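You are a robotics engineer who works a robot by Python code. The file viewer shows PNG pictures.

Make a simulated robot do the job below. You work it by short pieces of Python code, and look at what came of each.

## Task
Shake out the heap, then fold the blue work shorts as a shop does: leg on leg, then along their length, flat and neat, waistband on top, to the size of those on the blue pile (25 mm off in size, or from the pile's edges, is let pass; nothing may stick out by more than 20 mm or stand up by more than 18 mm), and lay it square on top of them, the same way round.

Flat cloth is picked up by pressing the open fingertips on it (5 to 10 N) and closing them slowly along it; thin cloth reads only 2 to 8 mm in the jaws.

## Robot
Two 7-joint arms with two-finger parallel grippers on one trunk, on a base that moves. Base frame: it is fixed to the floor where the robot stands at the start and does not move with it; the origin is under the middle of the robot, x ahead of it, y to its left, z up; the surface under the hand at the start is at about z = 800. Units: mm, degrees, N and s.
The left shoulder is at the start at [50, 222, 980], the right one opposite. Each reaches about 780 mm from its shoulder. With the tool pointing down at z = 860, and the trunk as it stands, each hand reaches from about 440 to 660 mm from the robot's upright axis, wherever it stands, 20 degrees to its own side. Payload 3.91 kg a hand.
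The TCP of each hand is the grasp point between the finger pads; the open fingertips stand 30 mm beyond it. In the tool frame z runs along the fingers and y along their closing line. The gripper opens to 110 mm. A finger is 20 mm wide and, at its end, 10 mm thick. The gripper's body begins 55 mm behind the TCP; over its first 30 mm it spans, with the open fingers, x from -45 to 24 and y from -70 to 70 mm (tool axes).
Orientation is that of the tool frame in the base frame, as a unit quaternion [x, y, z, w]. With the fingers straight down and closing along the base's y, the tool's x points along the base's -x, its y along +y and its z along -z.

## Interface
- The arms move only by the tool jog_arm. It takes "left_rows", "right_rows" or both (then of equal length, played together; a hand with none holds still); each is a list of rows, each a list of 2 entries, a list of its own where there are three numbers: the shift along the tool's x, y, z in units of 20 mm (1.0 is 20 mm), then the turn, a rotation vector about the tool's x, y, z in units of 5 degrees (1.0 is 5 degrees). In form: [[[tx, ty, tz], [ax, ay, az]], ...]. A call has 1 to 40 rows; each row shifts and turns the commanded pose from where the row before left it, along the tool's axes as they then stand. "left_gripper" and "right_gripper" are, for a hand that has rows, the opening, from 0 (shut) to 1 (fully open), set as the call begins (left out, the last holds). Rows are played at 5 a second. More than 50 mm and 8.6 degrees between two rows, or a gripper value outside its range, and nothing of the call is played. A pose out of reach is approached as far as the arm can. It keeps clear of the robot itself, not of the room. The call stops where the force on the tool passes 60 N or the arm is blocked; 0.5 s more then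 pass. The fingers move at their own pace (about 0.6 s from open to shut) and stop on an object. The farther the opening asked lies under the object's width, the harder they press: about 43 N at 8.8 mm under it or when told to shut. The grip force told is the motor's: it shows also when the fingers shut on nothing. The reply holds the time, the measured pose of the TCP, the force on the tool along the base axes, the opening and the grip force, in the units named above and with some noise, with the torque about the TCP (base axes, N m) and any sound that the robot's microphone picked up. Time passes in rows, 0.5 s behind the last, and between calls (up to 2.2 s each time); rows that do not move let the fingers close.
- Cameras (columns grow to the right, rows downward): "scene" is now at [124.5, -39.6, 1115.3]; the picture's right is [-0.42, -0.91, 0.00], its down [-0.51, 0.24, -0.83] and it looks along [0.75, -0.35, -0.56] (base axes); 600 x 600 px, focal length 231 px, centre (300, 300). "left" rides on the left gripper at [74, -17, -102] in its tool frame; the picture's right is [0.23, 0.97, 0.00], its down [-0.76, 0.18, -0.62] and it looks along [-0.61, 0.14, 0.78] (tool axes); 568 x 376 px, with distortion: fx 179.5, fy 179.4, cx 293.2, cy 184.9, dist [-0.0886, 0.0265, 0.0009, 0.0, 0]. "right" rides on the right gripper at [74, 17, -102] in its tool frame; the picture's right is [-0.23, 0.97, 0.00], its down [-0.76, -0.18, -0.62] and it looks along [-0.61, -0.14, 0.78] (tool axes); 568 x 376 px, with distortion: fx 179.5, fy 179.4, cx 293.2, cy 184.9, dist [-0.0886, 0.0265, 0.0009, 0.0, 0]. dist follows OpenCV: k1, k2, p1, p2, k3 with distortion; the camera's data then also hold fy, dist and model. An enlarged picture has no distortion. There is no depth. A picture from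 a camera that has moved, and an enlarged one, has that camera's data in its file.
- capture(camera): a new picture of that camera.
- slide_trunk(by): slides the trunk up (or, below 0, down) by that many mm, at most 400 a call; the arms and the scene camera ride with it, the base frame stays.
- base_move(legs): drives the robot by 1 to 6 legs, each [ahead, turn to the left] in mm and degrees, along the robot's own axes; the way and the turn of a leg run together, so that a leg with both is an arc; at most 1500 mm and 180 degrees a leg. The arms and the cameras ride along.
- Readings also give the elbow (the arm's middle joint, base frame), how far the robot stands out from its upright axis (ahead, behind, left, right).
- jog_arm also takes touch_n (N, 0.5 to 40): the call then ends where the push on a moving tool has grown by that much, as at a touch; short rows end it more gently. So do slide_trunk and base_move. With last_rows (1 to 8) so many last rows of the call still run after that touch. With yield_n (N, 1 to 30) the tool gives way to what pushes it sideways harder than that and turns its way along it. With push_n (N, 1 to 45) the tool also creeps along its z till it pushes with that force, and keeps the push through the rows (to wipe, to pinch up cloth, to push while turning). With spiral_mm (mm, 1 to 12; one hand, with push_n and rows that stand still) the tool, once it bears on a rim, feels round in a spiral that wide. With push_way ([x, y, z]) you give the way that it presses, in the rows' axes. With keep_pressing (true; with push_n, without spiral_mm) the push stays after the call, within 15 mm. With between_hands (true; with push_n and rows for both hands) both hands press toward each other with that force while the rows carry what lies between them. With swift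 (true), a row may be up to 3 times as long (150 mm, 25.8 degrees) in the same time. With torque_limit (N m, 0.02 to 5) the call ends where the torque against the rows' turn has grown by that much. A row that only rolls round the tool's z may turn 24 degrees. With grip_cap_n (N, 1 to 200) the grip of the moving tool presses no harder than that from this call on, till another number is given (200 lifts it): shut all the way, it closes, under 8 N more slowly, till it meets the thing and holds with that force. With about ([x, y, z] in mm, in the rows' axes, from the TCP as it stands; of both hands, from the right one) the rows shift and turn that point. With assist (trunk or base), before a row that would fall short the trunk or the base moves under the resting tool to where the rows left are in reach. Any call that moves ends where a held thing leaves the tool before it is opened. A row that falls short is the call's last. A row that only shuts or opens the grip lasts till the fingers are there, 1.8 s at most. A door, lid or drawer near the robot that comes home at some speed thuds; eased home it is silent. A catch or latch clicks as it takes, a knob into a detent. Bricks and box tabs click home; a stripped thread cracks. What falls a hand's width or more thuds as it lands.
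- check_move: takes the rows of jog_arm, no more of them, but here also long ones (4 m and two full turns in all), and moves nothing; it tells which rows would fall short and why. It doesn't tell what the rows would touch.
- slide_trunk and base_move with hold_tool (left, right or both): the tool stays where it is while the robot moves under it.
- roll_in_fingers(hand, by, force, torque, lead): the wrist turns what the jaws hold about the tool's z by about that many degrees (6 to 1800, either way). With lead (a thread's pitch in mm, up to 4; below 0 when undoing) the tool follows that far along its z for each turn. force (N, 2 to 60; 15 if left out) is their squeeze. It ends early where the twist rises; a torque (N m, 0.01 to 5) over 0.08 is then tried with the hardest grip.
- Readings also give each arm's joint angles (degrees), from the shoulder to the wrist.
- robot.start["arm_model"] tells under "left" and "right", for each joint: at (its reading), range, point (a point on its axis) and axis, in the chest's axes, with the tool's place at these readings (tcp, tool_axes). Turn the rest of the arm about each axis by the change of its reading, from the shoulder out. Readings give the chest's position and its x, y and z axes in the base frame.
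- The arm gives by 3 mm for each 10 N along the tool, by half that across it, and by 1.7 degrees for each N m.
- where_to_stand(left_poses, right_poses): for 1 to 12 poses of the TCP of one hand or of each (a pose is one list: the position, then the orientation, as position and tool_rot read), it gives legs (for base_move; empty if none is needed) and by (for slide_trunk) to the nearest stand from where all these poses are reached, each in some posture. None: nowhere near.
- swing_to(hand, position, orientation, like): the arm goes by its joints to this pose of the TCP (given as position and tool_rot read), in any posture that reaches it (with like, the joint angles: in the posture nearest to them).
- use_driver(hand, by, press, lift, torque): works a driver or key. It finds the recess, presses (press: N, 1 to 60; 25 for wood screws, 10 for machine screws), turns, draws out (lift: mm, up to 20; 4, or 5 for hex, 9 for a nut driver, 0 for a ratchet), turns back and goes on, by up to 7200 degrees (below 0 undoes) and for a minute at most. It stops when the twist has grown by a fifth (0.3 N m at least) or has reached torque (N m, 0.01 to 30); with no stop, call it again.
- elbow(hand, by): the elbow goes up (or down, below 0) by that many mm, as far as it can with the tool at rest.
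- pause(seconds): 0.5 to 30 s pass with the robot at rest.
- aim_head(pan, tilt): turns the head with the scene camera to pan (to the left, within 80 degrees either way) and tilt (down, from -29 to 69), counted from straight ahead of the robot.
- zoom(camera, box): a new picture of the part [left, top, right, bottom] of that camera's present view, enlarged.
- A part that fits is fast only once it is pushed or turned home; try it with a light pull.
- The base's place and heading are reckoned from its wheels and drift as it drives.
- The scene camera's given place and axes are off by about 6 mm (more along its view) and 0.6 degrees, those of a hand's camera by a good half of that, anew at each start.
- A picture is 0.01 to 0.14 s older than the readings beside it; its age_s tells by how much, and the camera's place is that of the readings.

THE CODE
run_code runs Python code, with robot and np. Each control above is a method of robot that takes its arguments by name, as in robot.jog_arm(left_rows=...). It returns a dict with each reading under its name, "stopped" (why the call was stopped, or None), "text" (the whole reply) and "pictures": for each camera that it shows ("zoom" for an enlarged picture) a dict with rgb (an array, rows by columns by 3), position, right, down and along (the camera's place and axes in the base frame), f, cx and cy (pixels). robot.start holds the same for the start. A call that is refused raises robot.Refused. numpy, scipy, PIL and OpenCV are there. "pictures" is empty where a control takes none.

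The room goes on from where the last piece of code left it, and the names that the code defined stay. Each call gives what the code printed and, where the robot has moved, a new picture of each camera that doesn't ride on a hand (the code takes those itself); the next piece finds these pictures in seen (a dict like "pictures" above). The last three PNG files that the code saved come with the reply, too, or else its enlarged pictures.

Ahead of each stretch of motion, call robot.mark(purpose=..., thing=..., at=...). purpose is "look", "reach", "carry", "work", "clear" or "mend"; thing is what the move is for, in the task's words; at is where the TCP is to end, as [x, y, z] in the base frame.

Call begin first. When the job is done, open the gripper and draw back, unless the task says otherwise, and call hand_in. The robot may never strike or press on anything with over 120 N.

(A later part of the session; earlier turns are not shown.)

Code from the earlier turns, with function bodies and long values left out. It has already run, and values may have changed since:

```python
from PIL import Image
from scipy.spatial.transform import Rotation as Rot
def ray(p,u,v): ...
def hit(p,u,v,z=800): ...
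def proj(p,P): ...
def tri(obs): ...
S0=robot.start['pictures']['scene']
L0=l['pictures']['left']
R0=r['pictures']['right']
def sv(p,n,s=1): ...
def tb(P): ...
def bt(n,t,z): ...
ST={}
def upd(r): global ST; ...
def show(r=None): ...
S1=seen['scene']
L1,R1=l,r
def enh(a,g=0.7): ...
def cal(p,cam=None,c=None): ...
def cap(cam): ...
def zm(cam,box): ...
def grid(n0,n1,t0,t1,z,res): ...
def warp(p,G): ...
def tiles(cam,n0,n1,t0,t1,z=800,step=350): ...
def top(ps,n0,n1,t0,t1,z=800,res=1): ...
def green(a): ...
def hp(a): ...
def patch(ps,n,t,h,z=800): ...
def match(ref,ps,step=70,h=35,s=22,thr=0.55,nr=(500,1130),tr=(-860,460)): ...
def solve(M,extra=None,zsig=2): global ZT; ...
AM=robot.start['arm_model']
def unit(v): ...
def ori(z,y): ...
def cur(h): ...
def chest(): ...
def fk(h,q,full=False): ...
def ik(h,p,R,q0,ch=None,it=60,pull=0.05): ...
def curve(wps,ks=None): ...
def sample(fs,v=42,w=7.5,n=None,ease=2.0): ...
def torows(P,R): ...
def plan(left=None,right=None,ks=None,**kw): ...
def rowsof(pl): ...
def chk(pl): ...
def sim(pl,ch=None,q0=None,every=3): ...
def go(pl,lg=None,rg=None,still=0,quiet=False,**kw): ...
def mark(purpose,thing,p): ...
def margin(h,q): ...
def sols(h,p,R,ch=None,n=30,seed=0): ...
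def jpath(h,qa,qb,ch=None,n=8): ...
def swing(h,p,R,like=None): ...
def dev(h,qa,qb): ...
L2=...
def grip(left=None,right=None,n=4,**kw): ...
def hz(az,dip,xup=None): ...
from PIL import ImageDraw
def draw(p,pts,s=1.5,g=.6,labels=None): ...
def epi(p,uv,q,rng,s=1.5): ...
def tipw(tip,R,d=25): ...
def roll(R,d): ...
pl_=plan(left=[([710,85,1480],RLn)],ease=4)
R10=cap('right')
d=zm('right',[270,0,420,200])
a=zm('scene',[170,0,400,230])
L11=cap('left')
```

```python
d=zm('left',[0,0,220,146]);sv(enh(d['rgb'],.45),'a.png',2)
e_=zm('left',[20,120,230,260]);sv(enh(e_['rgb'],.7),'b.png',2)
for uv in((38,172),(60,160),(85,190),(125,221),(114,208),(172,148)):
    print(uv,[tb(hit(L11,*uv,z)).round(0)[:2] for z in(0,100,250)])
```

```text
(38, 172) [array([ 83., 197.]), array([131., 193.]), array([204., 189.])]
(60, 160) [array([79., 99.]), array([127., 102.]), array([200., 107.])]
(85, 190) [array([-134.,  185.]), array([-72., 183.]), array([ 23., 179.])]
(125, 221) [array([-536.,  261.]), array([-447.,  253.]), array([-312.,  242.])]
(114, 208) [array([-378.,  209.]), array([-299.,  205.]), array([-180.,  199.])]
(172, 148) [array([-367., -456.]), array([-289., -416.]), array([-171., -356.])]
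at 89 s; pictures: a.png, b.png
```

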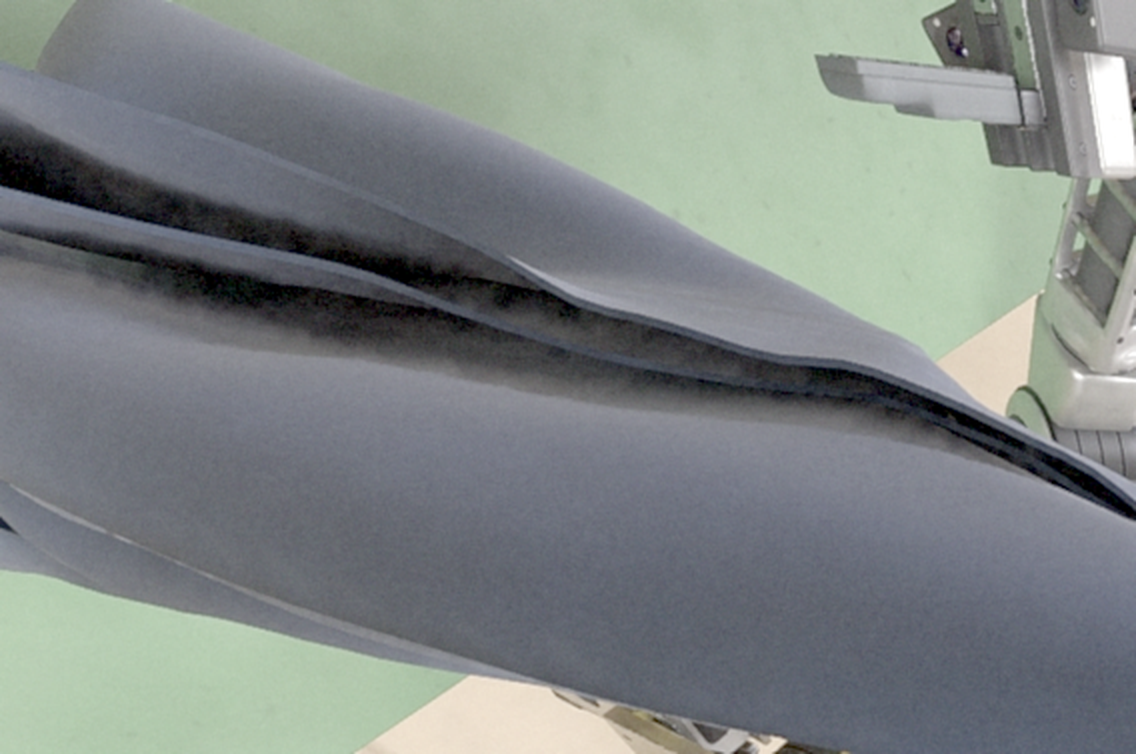

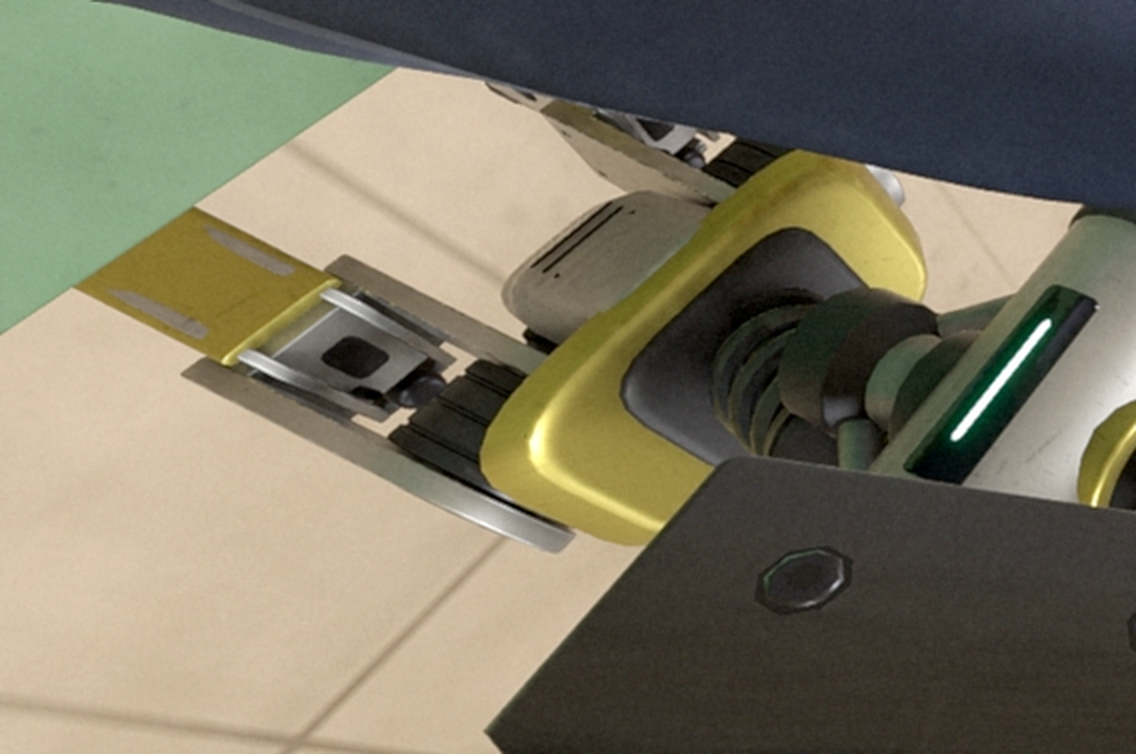

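```python
wl=[([745,-40,1470],roll(hz(-110,12),128)),([720,10,1370],roll(hz(-110,14),130)),([640,160,1170],roll(hz(-104,20),118)),([565,310,985],roll(hz(-92,30),95))]
RRd=ori([0.25,0.3,-0.92],[-0.7,0.7,0])
wr=[([745,-290,1160],hz(70,5)),([740,-290,1170],hz(62,20)),([735,-270,1150],hz(55,45)),([730,-220,1110],hz(45,65))]
pl_=plan(left=wl,right=wr,ks=[0,.25,.42,.7,1],v=36,ease=3);chk(pl_);sim(pl_,every=3);
```

```text
26 rows: every row is in reach
left 0 [ 709.   85. 1481.] [ 104.   11.  -20.   57.  120. -108. -122.] 0.0 0.0 [ 647.  298. 1298.]
left 3 [ 724.   38. 1481.] [ 103.    6.  -23.   55.  118. -101. -135.] 0.0 0.0 [ 650.  275. 1296.]
left 6 [ 744.  -37. 1473.] [ 101.   -3.  -22.   50.  113.  -92. -160.] 0.0 0.0 [ 653.  227. 1287.]
left 9 [ 725.   -0. 1388.] [  83.    5.  -22.   76.  112.  -91. -158.] 0.0 0.0 [ 663.  267. 1191.]
left 12 [ 697.   54. 1305.] [  66.   15.  -18.   97.  114.  -92. -154.] 0.0 0.0 [ 638.  319. 1109.]
left 15 [ 664.  114. 1228.] [  49.   26.  -11.  112.  117.  -94. -151.] 0.0 0.0 [ 581.  376. 1046.]
left 18 [ 632.  175. 1151.] [  27.   36.    1.  121.  119.  -97. -155.] 0.0 0.0 [ 495.  425. 1004.]
left 21 [ 601.  237. 1074.] [   2.   41.   17.  124.  118. -100. -162.] 0.0 0.0 [393. 450. 989.]
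left 24 [ 572.  296. 1002.] [ -19.   40.   30.  121.  112. -103. -169.] 0.0 0.0 [311. 451. 994.]
left 26 [565. 310. 985.] [ -23.   40.   32.  120.  111. -102. -170.] 0.0 0.0 [ 294.  451. 1000.]
right 0 [ 744. -188. 1139.] [ 18.  30.  12. 106. 114. -81. -51.] 0.0 0.0 [ 459. -347.  974.]
right 3 [ 745. -222. 1144.] [ 19.  34.  15. 102. 117. -84. -52.] 0.0 0.0 [ 458. -363.  984.]
right 6 [ 745. -287. 1157.] [ 20.  42.  20.  95. 120. -88. -53.] 0.0 0.0 [ 453. -396. 1011.]
right 9 [ 741. -290. 1170.] [ 19.  52.  19. 103. 113. -84. -43.] 0.0 0.0 [ 435. -431. 1045.]
right 12 [ 738. -287. 1167.] [ 19.  60.  14. 108. 109. -82. -36.] 0.0 0.0 [ 426. -453. 1079.]
right 15 [ 736. -278. 1158.] [ 24.  67.   5. 111. 107. -80. -29.] 0.0 0.0 [ 424. -468. 1113.]
right 18 [ 734. -267. 1147.] [ 35.  71.  -8. 113. 102. -82. -22.] 0.0 0.0 [ 434. -473. 1138.]
right 21 [ 732. -249. 1133.] [ 47.  69. -22. 116.  95. -87. -11.] 0.0 0.0 [ 456. -468. 1145.]
right 24 [ 730. -226. 1115.] [ 56.  65. -34. 119.  89. -92.   0.] 0.0 0.0 [ 483. -459. 1148.]
right 26 [ 730. -220. 1110.] [ 60.  65. -39. 119.  89. -91.   3.] 0.0 0.0 [ 488. -457. 1154.]
at 89 s; pictures: scene
```

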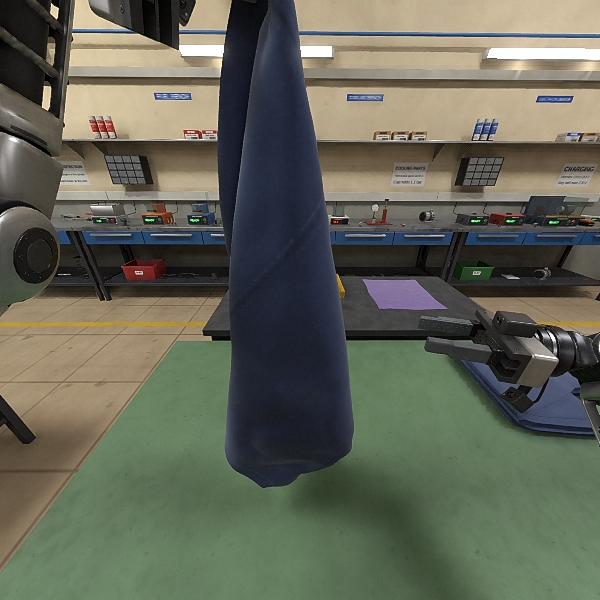

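```python
mark('work','lay the blue work shorts out to free the second corner',[740,-90,1468])
pl_=plan(left=[([740,-90,1468],roll(hz(-110,12),128))],right=[([760,-330,1170],hz(70,25))],v=28,w=5,ease=3);chk(pl_)
go(pl_)
```

```text
10 rows: every row is in reach
left at [ 739.6  -90.4 1468.2] err [-0.4 -0.4  0.2] 0.1 F [0.4, 3.4, -4.4] open 3.2 grip 43.2 q [ 103.  -10.  -21.   45.  107.  -89. -164.]
right at [ 760.  -330.  1170.3] err [-0.  -0.   0.3] 0.3 F [0.6, -3.5, -2.7] open 49.6 grip 0.0 q [  36.   53.    9.   87.  111. -100.  -50.]
rows 10 t 91.4 stopped None ["left joints allow a turn about the tool's z of: [10.0, -350.0]", "right joints allow a turn about the tool's z of: [240.0, -120.0]"]
at 92 s; pictures: scene
```

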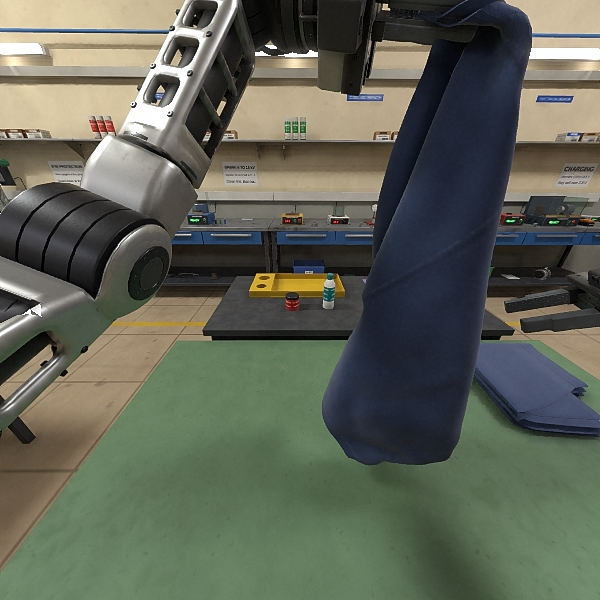

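```python
R12=cap('right');L12=cap('left');S12=cap('scene')
sv(enh(np.vstack([L12['rgb'],R12['rgb']]),.55),'a.png',1.7);sv(enh(S12['rgb'],.6),'b.png',1.5)
```

```text
at 96 s; pictures: a.png, b.png
```

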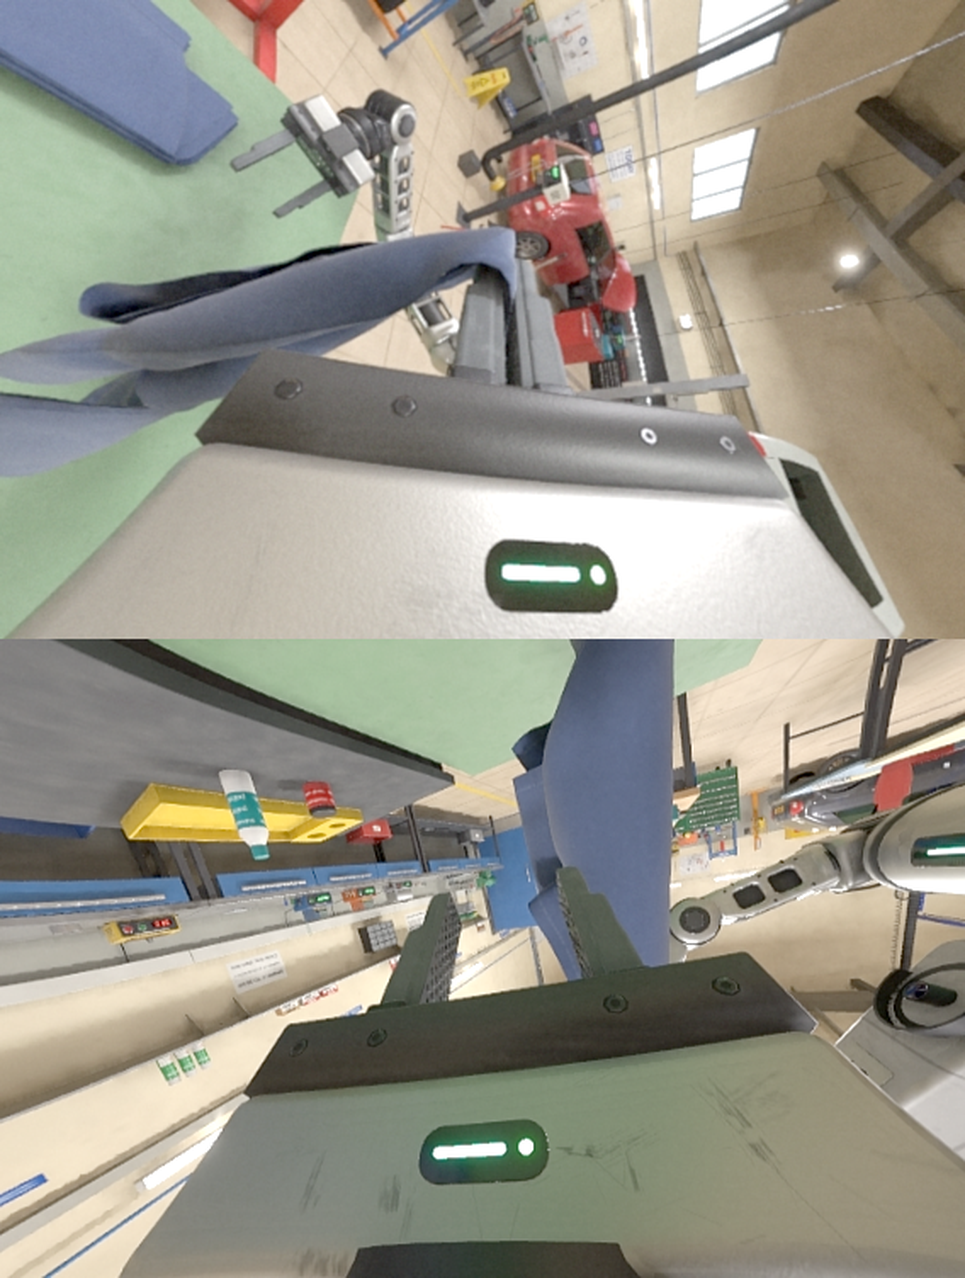

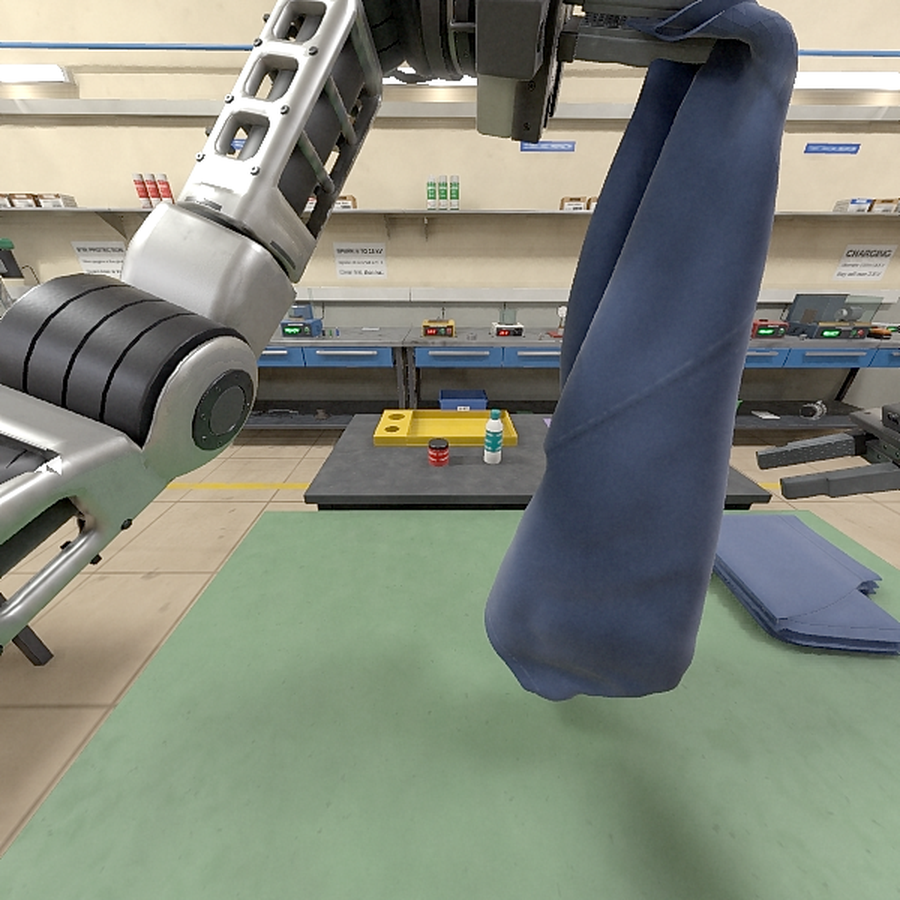

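```python
d=zm('left',[0,110,220,280]);sv(enh(d['rgb'],.5),'a.png',2)
e_=zm('right',[260,20,420,200]);sv(enh(e_['rgb'],.55),'b.png',2)
```

```text
at 97 s; pictures: a.png, b.png
```

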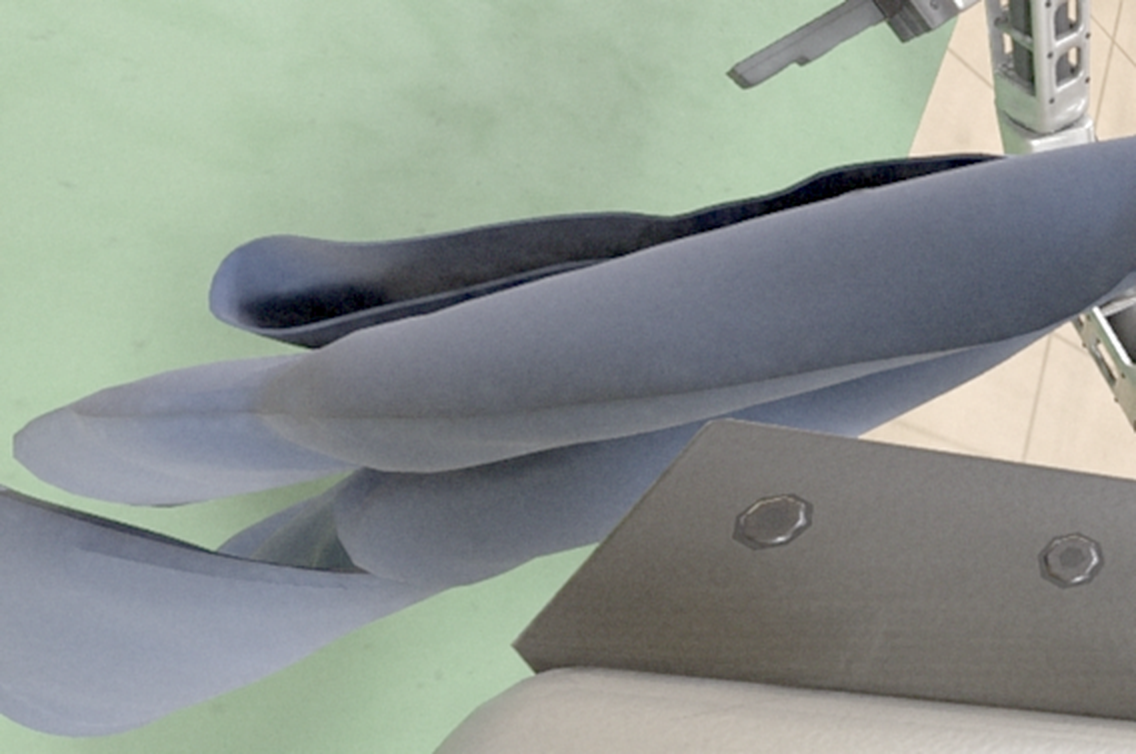

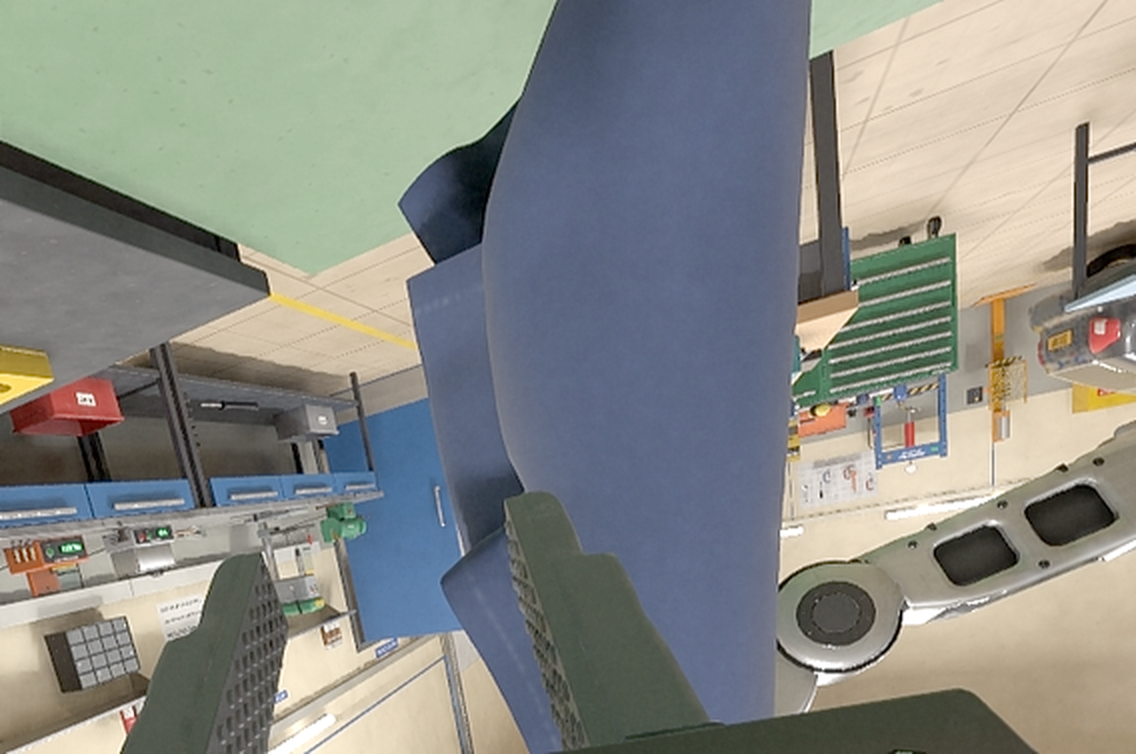

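```python
for n,(u1,u2) in dict(corner=((212,300),(441,580)),hem=((14,440),(407,279)),).items():
    X,e=tri([(d,u1[0]/2,u1[1]/2),(e_,u2[0]/2,u2[1]/2)]);print(n,tb(X).round(0),np.round(e,1))
pts=[];lab=[]
ss=list(range(260,480,20))
for uv in((275,236),(212,300),(400,241),(660,218)):
    pts+=epi(d,np.array(uv)/2,e_,ss);lab+=ss
    print(uv,np.round(epi(d,np.array(uv)/2,e_,[300,340,380,420])).tolist())
e2=zm('right',[285,110,375,210])
draw(e2,pts,2,labels=lab).save('a.png')
print(tb(d['position']),tb(e_['position']))
```

```text
corner [ 823. -123. 1178.] [3.1 3.1]
hem [ 826.  -99. 1039.] [1.1 1.1]
(275, 236) [[821.0, -124.0, 1236.0], [820.0, -137.0, 1198.0], [818.0, -150.0, 1160.0], [816.0, -162.0, 1122.0]]
(212, 300) [[822.0, -107.0, 1231.0], [821.0, -118.0, 1192.0], [819.0, -128.0, 1154.0], [817.0, -139.0, 1115.0]]
(400, 241) [[805.0, -132.0, 1240.0], [801.0, -146.0, 1203.0], [797.0, -160.0, 1165.0], [793.0, -174.0, 1128.0]]
(660, 218) [[766.0, -160.0, 1259.0], [757.0, -178.0, 1224.0], [748.0, -195.0, 1190.0], [739.0, -213.0, 1155.0]]
[ 834.26665491  -28.0907302  1519.74907448] [ 701.6699682  -442.17177742 1149.15410682]
at 97 s; pictures: a.png
```

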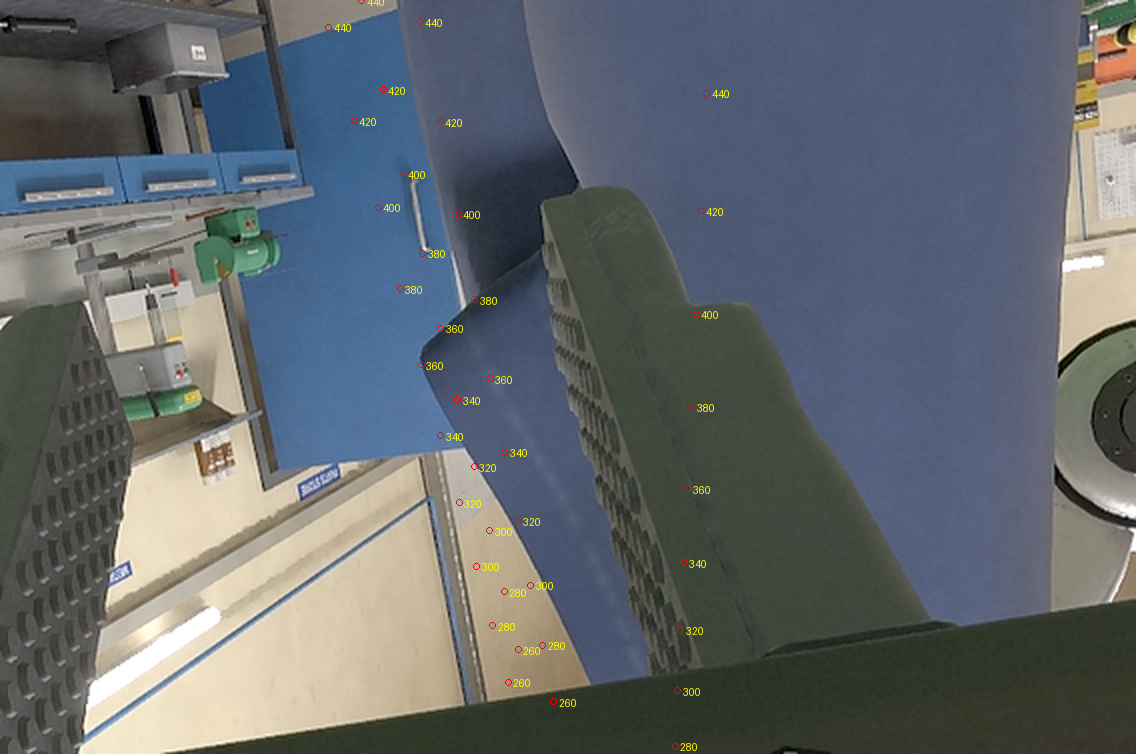

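```python
def follow(h,wps,q,ch=None,ks=None,verbose=False):
    P,R=sample({h:curve(wps,ks)})[h];worst=0;mm=99
    for p,r in zip(P,R.as_matrix()):
        q,ep,er,el=ik(h,p,r,q,ch,it=16);worst=max(worst,ep+er*3);mm=min(mm,margin(h,q))
    return q,round(worst,1),round(mm),el.round(0)
for dn in(0,-70):
  for sx in(1,-1):
    zg=unit([-0.37,0.12,0.92]);Rg=ori(zg,[0,sx,0]);G=np.array([800+dn,-128,1180.])
    print('dn',dn,'x',Rg[:,0].round(2))
    for q,el in sols('right',G,Rg,n=14):
        mid=ori([0.0,0.75,0.65],[sx*0.8,sx*0.5,0]);fin=ori([0.15,.9,-.4],[sx,0,0])
        print('  ',q.round(0),el.round(0),'->',follow('right',[(G,Rg),([740,-170,1300],mid),([740,-150,1400],fin)],q))
```

```text
dn 0 x [0.93 0.   0.37]
   [ 44.  -4.  -4.  49.  -9. 108.  -7.] [ 583. -174. 1009.] -> (array([ 93.52829629,  46.89014035, -36.46096968,  85.0773745 , -54.16885426,  87.76046886, -26.30075951]), np.float64(0.0), 7, array([ 571., -404., 1238.]))
dn 0 x [-0.93 -0.   -0.37]
   [  47.  -18.   30.   49.  -37.  114. -172.] [ 585. -113. 1028.] -> (array([  83.69745043,   18.23311488,    3.72085702,   84.83396668,  -85.43460439,  115.        , -172.        ]), np.float64(77.2), 0, array([ 644., -289., 1198.]))
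   [  45.  -13.   19.   49.  152. -111.    3.] [ 583. -132. 1018.] -> (array([ 86.18991548,  36.23411002, -18.06144964,  85.06919992, 113.00070337, -98.52883721, -20.25380998]), np.float64(0.0), 3, array([ 605., -366., 1212.]))
   [  58.   17.  -66.   49. -139. -115.  -34.] [ 612. -266. 1064.] -> (array([ 163.79859607,   44.22151558, -147.        ,   85.08517761, -164.        ,  -69.76459512,  -73.21711423]), np.float64(31.2), 0, array([ 438., -393., 1416.]))
dn -70 x [0.93 0.   0.37]
   [28. -2. -6. 76. -8. 97. -7.] [ 518. -182.  955.] -> (array([ 93.37427371,  46.74667371, -36.14893428,  85.07736907, -54.367435  ,  87.90957293, -26.19341194]), np.float64(0.0), 18, array([ 571., -403., 1237.]))
   [  31.  -23.   23.   76.  148. -105. -166.] [521. -85. 981.] -> (array([  83.70011801,   18.19936656,    3.76255561,   84.8721407 ,   94.56063873, -115.        , -172.        ]), np.float64(77.1), 0, array([ 644., -289., 1198.]))
   [  60.   32.  -81.   76. -135. -113.  127.] [ 590. -334. 1079.] -> (array([ 163.8281962 ,   44.22720848, -147.        ,   85.11104962, -164.        ,  -69.75551952,  106.80159462]), np.float64(31.3), 0, array([ 438., -393., 1416.]))
dn -70 x [-0.93 -0.   -0.37]
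   [  57.   31.  -77.   76. -137. -111.  -51.] [ 586. -333. 1070.] -> (array([ 163.79859607,   44.22151558, -147.        ,   85.08517761, -164.        ,  -69.76459512,  -73.21711423]), np.float64(31.2), 0, array([ 438., -393., 1416.]))
   [  29.  -19.   16.   76.  -27.  102. -170.] [ 518. -104.  971.] -> (array([  83.69745043,   18.23311488,    3.72085702,   84.83396668,  -85.43460439,  115.        , -172.        ]), np.float64(77.2), 0, array([ 644., -289., 1198.]))
   [  28.  -14.   10.   76.  158. -100.    5.] [ 516. -124.  963.] -> (array([ 86.24111783,  36.35996214, -18.24036121,  85.06920503, 113.13747051, -98.40311093, -20.30793282]), np.float64(0.0), 7, array([ 604., -366., 1212.]))
at 97 s; pictures: none, as the robot has not moved
```

```python
zg=unit([-0.5,0.14,0.85]);Rg=ori(zg,[0,-1,0]);G=np.array([706,-128,1177.]);print(Rg.round(2))
pre=G-90*zg+[10,-55,0]
pL,RL=cur('left')
pl_=plan(left=[(pL+[-45,0,0],RL),(pL+[-90,0,0],RL)],right=[([790,-290,1125],ori([0.05,0.8,0.55],[-.85,-.45,.2])),(pre,Rg)],ks=[0,.5,1],ease=2);chk(pl_);sim(pl_,every=3)
chk(plan(right=[([790,-290,1125],ori([0.05,0.8,0.55],[-.85,-.45,.2])),(pre,Rg),(G,Rg)]))
```

```text
[[-0.86 -0.07 -0.5 ]
 [ 0.   -0.99  0.14]
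 [-0.51  0.12  0.85]]
21 rows: right hand would fall short: row 15, 16, 17, 18, 19, 20 (row 15: joint 5, 6 at its end (1 is at the shoulder); short by 5.0 mm and 4.0 degrees; the last pose is in reach with the trunk moved by -100.0 mm; with assist the robot looks for a place from which the rows are in reach)
left 0 [ 740.  -90. 1468.] [ 103.  -10.  -21.   45.  108.  -89. -164.] 0.0 0.0 [ 646.  191. 1291.]
left 3 [ 731.  -90. 1468.] [ 102.   -9.  -23.   49.  109.  -87. -162.] 0.0 0.0 [ 648.  195. 1286.]
left 6 [ 719.  -90. 1468.] [ 100.   -8.  -24.   54.  110.  -86. -159.] 0.0 0.0 [ 651.  200. 1278.]
left 9 [ 703.  -90. 1468.] [  99.   -7.  -25.   60.  110.  -84. -155.] 0.0 0.0 [ 653.  205. 1271.]
left 12 [ 683.  -90. 1468.] [  97.   -6.  -26.   66.  111.  -82. -151.] 0.0 0.0 [ 655.  211. 1265.]
left 15 [ 669.  -90. 1468.] [  97.   -5.  -27.   70.  111.  -80. -148.] 0.0 0.0 [ 657.  215. 1262.]
left 18 [ 657.  -90. 1468.] [  96.   -4.  -28.   73.  111.  -79. -146.] 0.0 0.0 [ 657.  218. 1260.]
left 21 [ 650.  -90. 1468.] [  96.   -4.  -28.   75.  111.  -78. -145.] 0.0 0.0 [ 658.  220. 1259.]
right 0 [ 760. -330. 1170.] [ 35.  54.   8.  87. 113. -98. -51.] 0.0 0.0 [ 474. -437. 1080.]
right 3 [ 770. -327. 1160.] [ 33.  52.   6.  80. 122. -95. -50.] 0.0 0.0 [ 476. -429. 1067.]
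right 6 [ 781. -317. 1146.] [ 31.  42.   9.  72. 131. -96. -47.] 0.0 0.0 [ 490. -397. 1033.]
right 9 [ 789. -300. 1131.] [ 31.  30.  13.  65. 137. -99. -42.] 0.0 0.0 [ 510. -346. 1000.]
right 12 [ 788. -273. 1117.] [  36.   18.   17.   54.  142. -110.  -38.] 0.0 0.0 [ 541. -290.  991.]
right 14 [ 783. -253. 1111.] [  39.   13.   15.   47.  148. -115.  -32.] 5.6 1.7 [ 557. -268.  996.]
right 15 [ 781. -243. 1109.] [  40.   13.   10.   44.  154. -115.  -29.] 14.0 4.3 [ 562. -263.  999.]
right 16 [ 777. -234. 1106.] [  41.   12.    5.   41.  159. -115.  -26.] 23.0 7.0 [ 567. -258. 1002.]
right 17 [ 774. -224. 1105.] [  42.   10.    2.   39.  164. -115.  -21.] 32.4 9.8 [ 572. -249. 1005.]
right 18 [ 770. -215. 1103.] [  43.    7.    3.   37.  164. -115.  -15.] 42.8 13.0 [ 577. -234. 1007.]
right 19 [ 766. -205. 1101.] [  44.    4.    6.   35.  164. -115.   -8.] 52.0 15.8 [ 581. -216. 1008.]
right 20 [ 762. -198. 1100.] [  44.    1.    9.   35.  164. -115.   -2.] 57.3 17.4 [ 582. -201. 1008.]
right 21 [ 761. -196. 1100.] [  44.   -0.   10.   35.  164. -115.    0.] 58.8 17.9 [ 583. -196. 1008.]
24 rows: right hand would fall short: row 15, 16, 17, 18, 19, 20 (row 15: joint 5, 6 at its end (1 is at the shoulder); short by 7.0 mm and 7.0 degrees; another posture of the arm reaches the last pose; with assist the robot looks for a place from which the rows are in reach)
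at 97 s; pictures: scene
```

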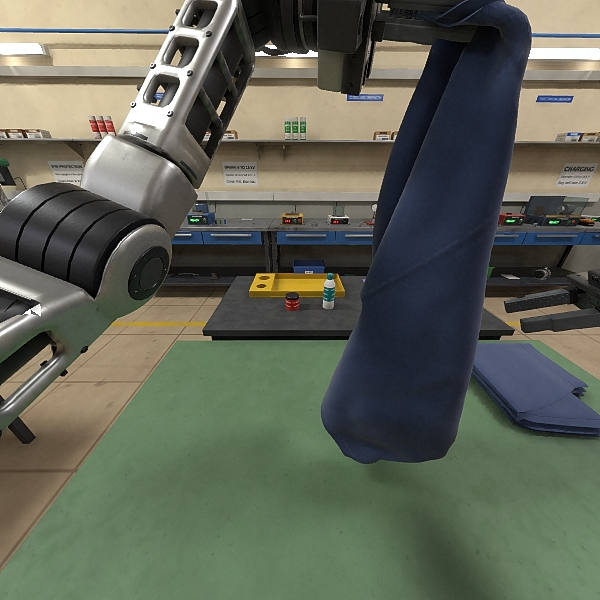

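```python
zg=unit([-0.42,0.18,0.89]);Rg=ori(zg,[0,-1,0]);G=np.array([686,-128,1222.])
Rp=ori([-0.32,0.28,0.9],[-0.15,-1,0])
pre=G-90*zg+[5,-50,0]
wr=[([770,-290,1160],ori([0.1,0.8,0.55],[-.85,-.4,.2])),(pre,Rp)]
pl_=plan(left=[(pL+[-55,0,22],RL),(pL+[-110,0,45],RL)],right=wr,ks=[0,.5,1],ease=2);chk(pl_);sim(pl_,every=6)
p2=plan(right=wr+[(G-70*zg,Rg),(G,Rg)]);chk(p2);sim(p2,every=4);
```

```text
20 rows: every row is in reach
left 0 [ 740.  -90. 1468.] [ 103.  -10.  -21.   45.  108.  -89. -164.] 0.0 0.0 [ 646.  191. 1291.]
left 6 [ 713.  -90. 1479.] [ 102.   -8.  -24.   53.  110.  -86. -158.] 0.0 0.0 [ 648.  199. 1287.]
left 12 [ 670.  -90. 1496.] [ 102.   -7.  -25.   63.  111.  -82. -149.] 0.0 0.0 [ 649.  207. 1289.]
left 18 [ 635.  -90. 1511.] [ 104.   -5.  -26.   69.  112.  -79. -143.] 0.0 0.0 [ 648.  212. 1297.]
left 20 [ 630.  -90. 1513.] [ 104.   -5.  -27.   70.  113.  -78. -142.] 0.0 0.0 [ 647.  213. 1299.]
right 0 [ 760. -330. 1170.] [ 35.  54.   8.  87. 113. -98. -51.] 0.0 0.0 [ 474. -437. 1080.]
right 6 [ 769. -317. 1166.] [ 29.  43.  12.  78. 132. -93. -44.] 0.0 0.0 [ 480. -400. 1030.]
right 12 [ 766. -271. 1156.] [ 29.  15.  22.  73. 142. -98. -29.] 0.0 0.0 [ 514. -281.  968.]
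right 18 [ 735. -205. 1144.] [  28.   -4.   22.   73.  152. -106.    1.] 0.0 0.0 [ 518. -179.  955.]
right 20 [ 729. -194. 1142.] [  27.   -8.   21.   74.  154. -106.    7.] 0.0 0.0 [ 515. -161.  955.]
23 rows: every row is in reach
right 0 [ 760. -330. 1170.] [ 35.  54.   8.  87. 113. -98. -51.] 0.0 0.0 [ 474. -437. 1080.]
right 4 [ 766. -324. 1168.] [ 31.  50.   9.  80. 126. -94. -48.] 0.0 0.0 [ 474. -422. 1055.]
right 8 [ 770. -306. 1164.] [ 27.  34.  16.  77. 136. -93. -38.] 0.0 0.0 [ 488. -366. 1002.]
right 12 [ 766. -274. 1155.] [ 29.  16.  22.  72. 143. -99. -28.] 0.0 0.0 [ 516. -282.  970.]
right 16 [ 747. -237. 1145.] [  30.    3.   23.   70.  150. -106.   -7.] 0.0 0.0 [ 526. -216.  961.]
right 20 [ 720. -151. 1153.] [  28.  -13.   16.   75.  155. -108.    8.] 0.0 0.0 [ 514. -133.  960.]
right 23 [ 686. -128. 1222.] [ 24. -16.   9.  92. 155. -93.  10.] 0.0 0.0 [ 498. -117.  955.]
at 97 s; pictures: scene
```

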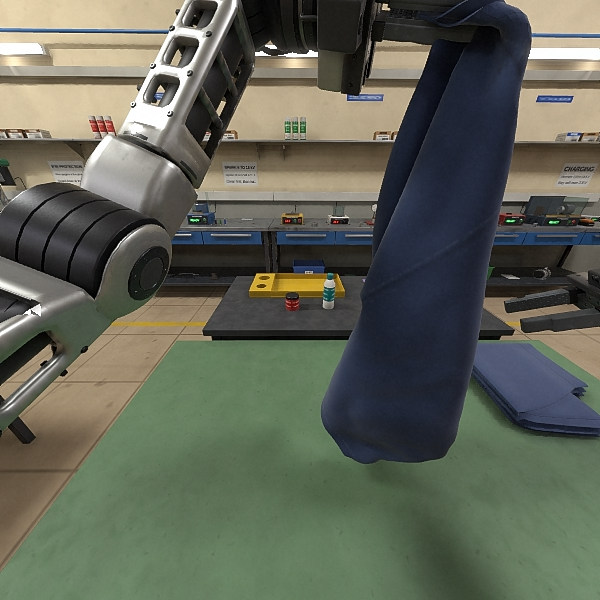

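```python
def ik_sw(h,p,R,q0,j,val,ch=None):
    "IK with joint j pulled to val"
    c,Rc=ch or chest();p=Rc.T@(np.array(p)-c);R=Rc.T@R;rg=np.array(AM[h]['range']);q=np.array(q0,float)
    for k in range(80):
        P,Rt,pts,ax=fk(h,q,True)
        e=np.r_[p-P,200*Rot.from_matrix(R@Rt.T).as_rotvec(),50*np.radians(val-q[j])]
        J=np.vstack([np.cross(ax,P-pts).T,200*ax.T,50*np.eye(7)[j]])
        dq=np.linalg.solve(J.T@J+20*np.eye(7),J.T@e);dq*=min(1,0.25/max(1e-9,np.abs(dq).max()))
        q=np.clip(q+np.degrees(dq),rg[:,0],rg[:,1])
    P,Rt,pts,ax=fk(h,q,True)
    return q,np.linalg.norm(p-P),Rc@pts[3]+c,Rc@pts[5]+c
q0=ST['right_joint angles']
for G in ([686,-128,1222.],[700,-60,1222.]):
  G=np.array(G)
  zg=unit([-0.45,0.1,0.89]);Rg=ori(zg,[0,1,0])
  for q2 in(10,25,35):
    for nm,p in(('G',G),('pre',G-85*zg+[5,-40,0])):
        q,ep,el,wr_=ik_sw('right',p,Rg,[30,20,-40,80,10,95,-10],1,q2);print(nm,p.round(0),q.round(0),round(ep,1),el.round(0),wr_.round(0),np.round(dev('right',q0,q)))
print()
for p,zt in(([790,-270,1130],[0.3,0.2,0.9]),([800,-280,1130],[0.6,0.1,0.8]),([840,-280,1130],[0.8,0.1,0.6])):
    q,ep,el,wr_=ik_sw('right',p,ori(zt,[0,1,0]),[30,20,-40,80,10,95,-10],1,35);print(p,q.round(0),round(ep,1),el.round(0),wr_.round(0),np.round(dev('right',q0,q)));jpath('right',q0,q,n=5)
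```

```text
G [ 686. -128. 1222.] [ 28.  10. -20.  91.   5.  90. -19.] 0.0 [ 515. -239.  957.] [ 771. -147. 1053.] [191.  18.]
pre [ 729. -176. 1147.] [ 31.  10. -16.  68.   6. 109. -13.] 0.0 [ 530. -240.  967.] [ 814. -195.  978.] [218.   0.]
G [ 686. -128. 1222.] [ 37.  25. -41.  91.  21.  94. -37.] 0.0 [ 538. -308.  998.] [ 771. -147. 1053.] [198.  11.]
pre [ 729. -176. 1147.] [ 40.  25. -46.  68.  25. 114. -31.] 0.0 [ 550. -307. 1008.] [ 814. -195.  978.] [218.   0.]
G [ 686. -128. 1222.] [ 52.  35. -65.  91.  36. 102. -52.] 0.0 [ 566. -350. 1060.] [ 771. -147. 1053.] [214.   3.]
pre [ 729. -176. 1147.] [ 62.  33. -88.  67.  47. 115. -51.] 40.4 [ 590. -339. 1085.] [ 816. -197.  974.] [236.   1.]
G [ 700.  -60. 1222.] [ 37.  10. -37.  83.  10.  91. -34.] 0.0 [ 552. -234.  983.] [ 785.  -79. 1053.] [217.  24.]
pre [ 743. -108. 1147.] [ 39.  10. -35.  61.  11. 111. -28.] 0.0 [ 561. -235.  991.] [ 828. -127.  978.] [231.   9.]
G [ 700.  -60. 1222.] [ 60.  25. -76.  83.  38. 103. -59.] 0.0 [ 605. -303. 1075.] [ 785.  -79. 1053.] [235.   6.]
pre [ 743. -108. 1147.] [ 63.  22. -89.  61.  45. 115. -54.] 29.8 [ 613. -289. 1080.] [ 829. -129.  976.] [248.  12.]
G [ 700.  -60. 1222.] [ 76.  28. -99.  83.  51. 112. -71.] 10.3 [ 624. -316. 1140.] [ 787.  -95. 1052.] [242.   0.]
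pre [ 743. -108. 1147.] [ 65.  25. -94.  61.  49. 115. -58.] 26.6 [ 614. -302. 1092.] [ 829. -149.  974.] [245.   9.]

[790, -270, 1130] [ 16.  35. -21.  83.  30.  71.  -9.] 0.0 [ 448. -358.  976.] [ 731. -309.  954.] [189.  14.]
     [ 760. -330. 1170.] [ 0.31  0.85 -0.42] elb [ 479. -432. 1076.]
     [ 869. -348. 1136.] [ 0.74  0.6  -0.3 ] elb [ 479. -420. 1054.]
     [ 929. -382. 1117.] [ 0.96  0.25 -0.07] elb [ 475. -406. 1033.]
     [ 934. -387. 1124.] [0.96 0.03 0.29] elb [ 469. -391. 1013.]
     [ 886. -344. 1139.] [0.73 0.04 0.68] elb [ 459. -375.  994.]
     [ 790. -270. 1130.] [0.31 0.21 0.93] elb [ 448. -358.  976.]
[800, -280, 1130] [  6.  35. -12.  99.  40.  47. -15.] 0.0 [ 405. -360.  966.] [ 687. -299.  979.] [134.  28.]
     [ 760. -330. 1170.] [ 0.31  0.85 -0.42] elb [ 479. -432. 1076.]
     [ 848. -331. 1131.] [ 0.67  0.66 -0.33] elb [ 473. -420. 1051.]
     [ 901. -345. 1106.] [ 0.91  0.39 -0.16] elb [ 462. -406. 1026.]
     [ 911. -348. 1103.] [0.98 0.17 0.13] elb [ 447. -392. 1004.]
     [ 877. -326. 1117.] [0.87 0.08 0.48] elb [ 427. -377.  983.]
     [ 800. -280. 1130.] [0.6 0.1 0.8] elb [ 405. -360.  966.]
[840, -280, 1130] [  7.  35.  -9. 104.  52.  25. -23.] 0.0 [ 411. -361.  968.] [ 689. -299. 1017.] [77. 27.]
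     [ 760. -330. 1170.] [ 0.31  0.85 -0.42] elb [ 479. -432. 1076.]
     [ 834. -320. 1135.] [ 0.61  0.71 -0.34] elb [ 473. -420. 1051.]
     [ 883. -320. 1111.] [ 0.83  0.51 -0.21] elb [ 463. -407. 1028.]
     [ 902. -318. 1103.] [0.95 0.32 0.01] elb [ 450. -392. 1005.]
     [ 888. -305. 1112.] [0.94 0.18 0.29] elb [ 432. -377.  985.]
     [ 840. -280. 1130.] [0.8 0.1 0.6] elb [ 411. -361.  968.]
at 97 s; pictures: none, as the robot has not moved
```

```python
for p,cm in((R1,'right'),(L1,'left'),(R0,'right'),(L0,'left'),(S0,'scene'),(S1,'scene')): p['cam']=cm
G_=grid(-900,1900,-2700,1700,40,4)
w1,ok1=warp(cal(R1),G_);w2,ok2=warp(cal(L1),G_);w3,ok3=warp(L2,G_)
def gridlines(w,n1,t1,res,step):
    im=Image.fromarray(w);d=ImageDraw.Draw(im)
    for n in range(int(n1//step*step),int(n1-w.shape[0]*res),-step): d.line([0,(n1-n)/res,w.shape[1],(n1-n)/res],fill=(255,255,0),width=1);d.text((2,(n1-n)/res),str(n),fill='red')
    for t in range(int(t1//step*step),int(t1-w.shape[1]*res),-step): d.line([(t1-t)/res,0,(t1-t)/res,w.shape[0]],fill=(255,255,0),width=1);d.text(((t1-t)/res+2,2),str(t),fill='red')
    return im
gridlines(w1,1900,1700,4,500).save('a.png');gridlines(w2,1900,1700,4,500).save('b.png');gridlines(w3,1900,1700,4,500).save('c.png')
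```

```text
at 97 s; pictures: a.png, b.png, c.png
```

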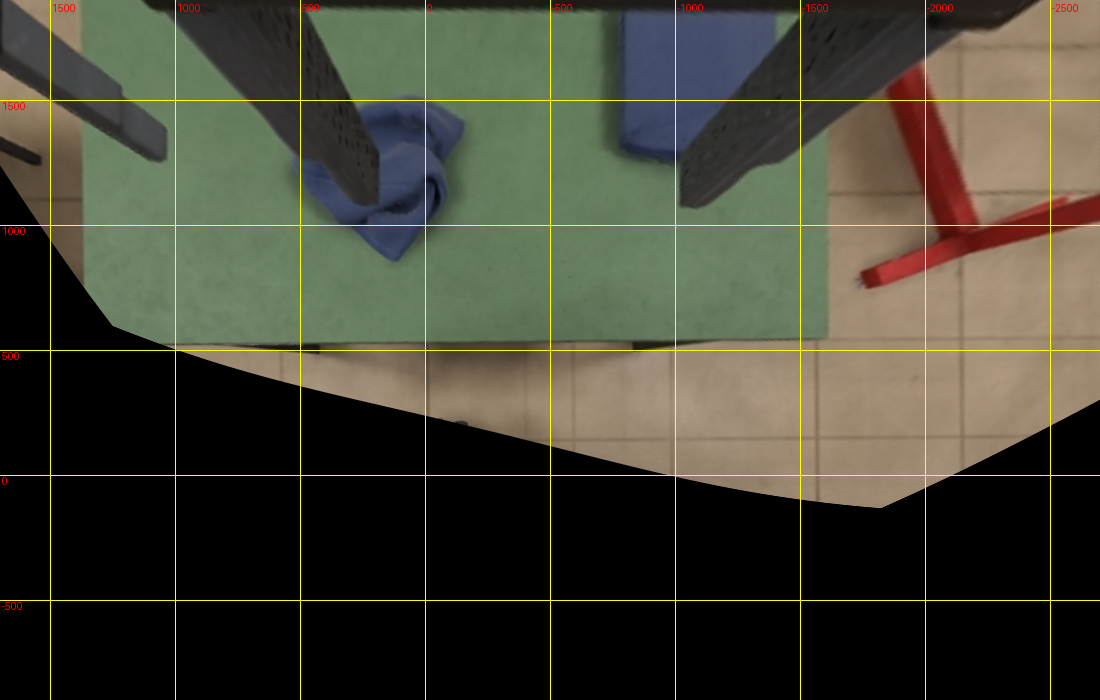

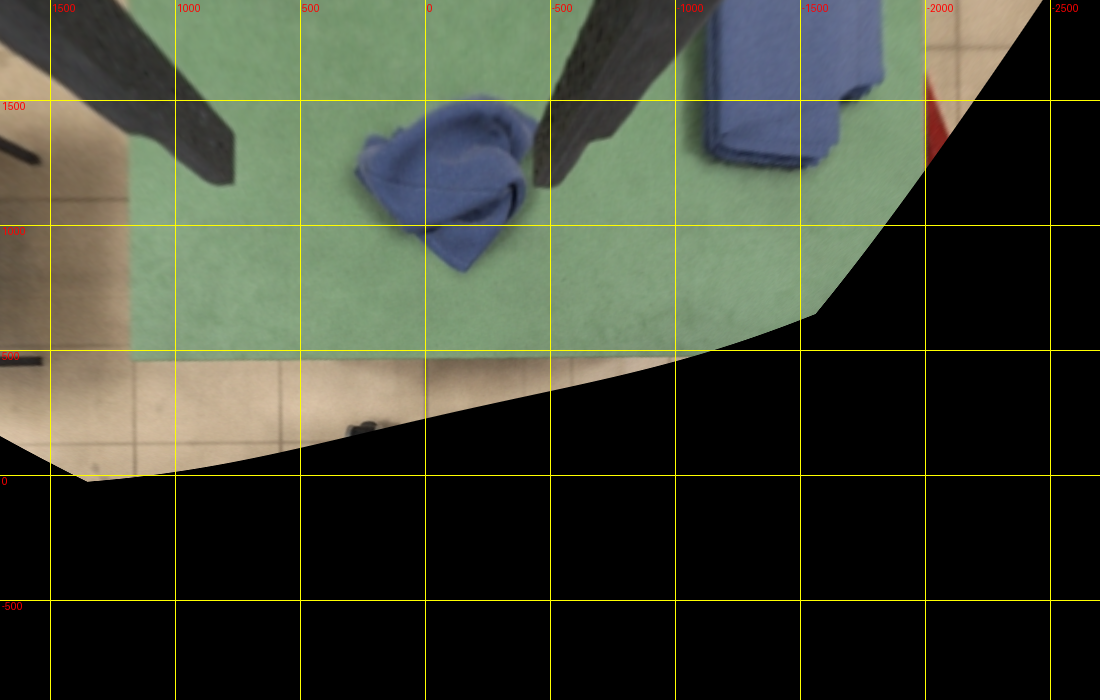

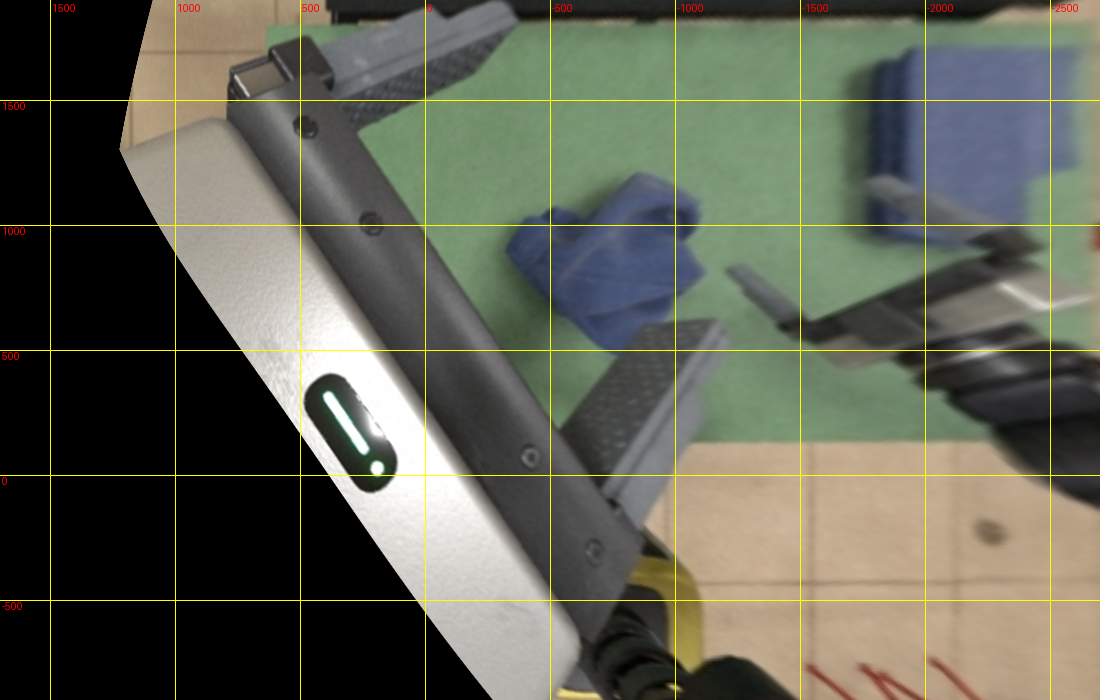

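```python
d=zm('left',[0,130,150,250]);e_=zm('right',[280,60,390,200])
ss=list(range(300,420,10));pts=[];lab=[]
sv(enh(e_['rgb'],.55),'b.png',2);sv(enh(d['rgb'],.5),'a.png',2)
```

```text
at 97 s; pictures: b.png, a.png
```

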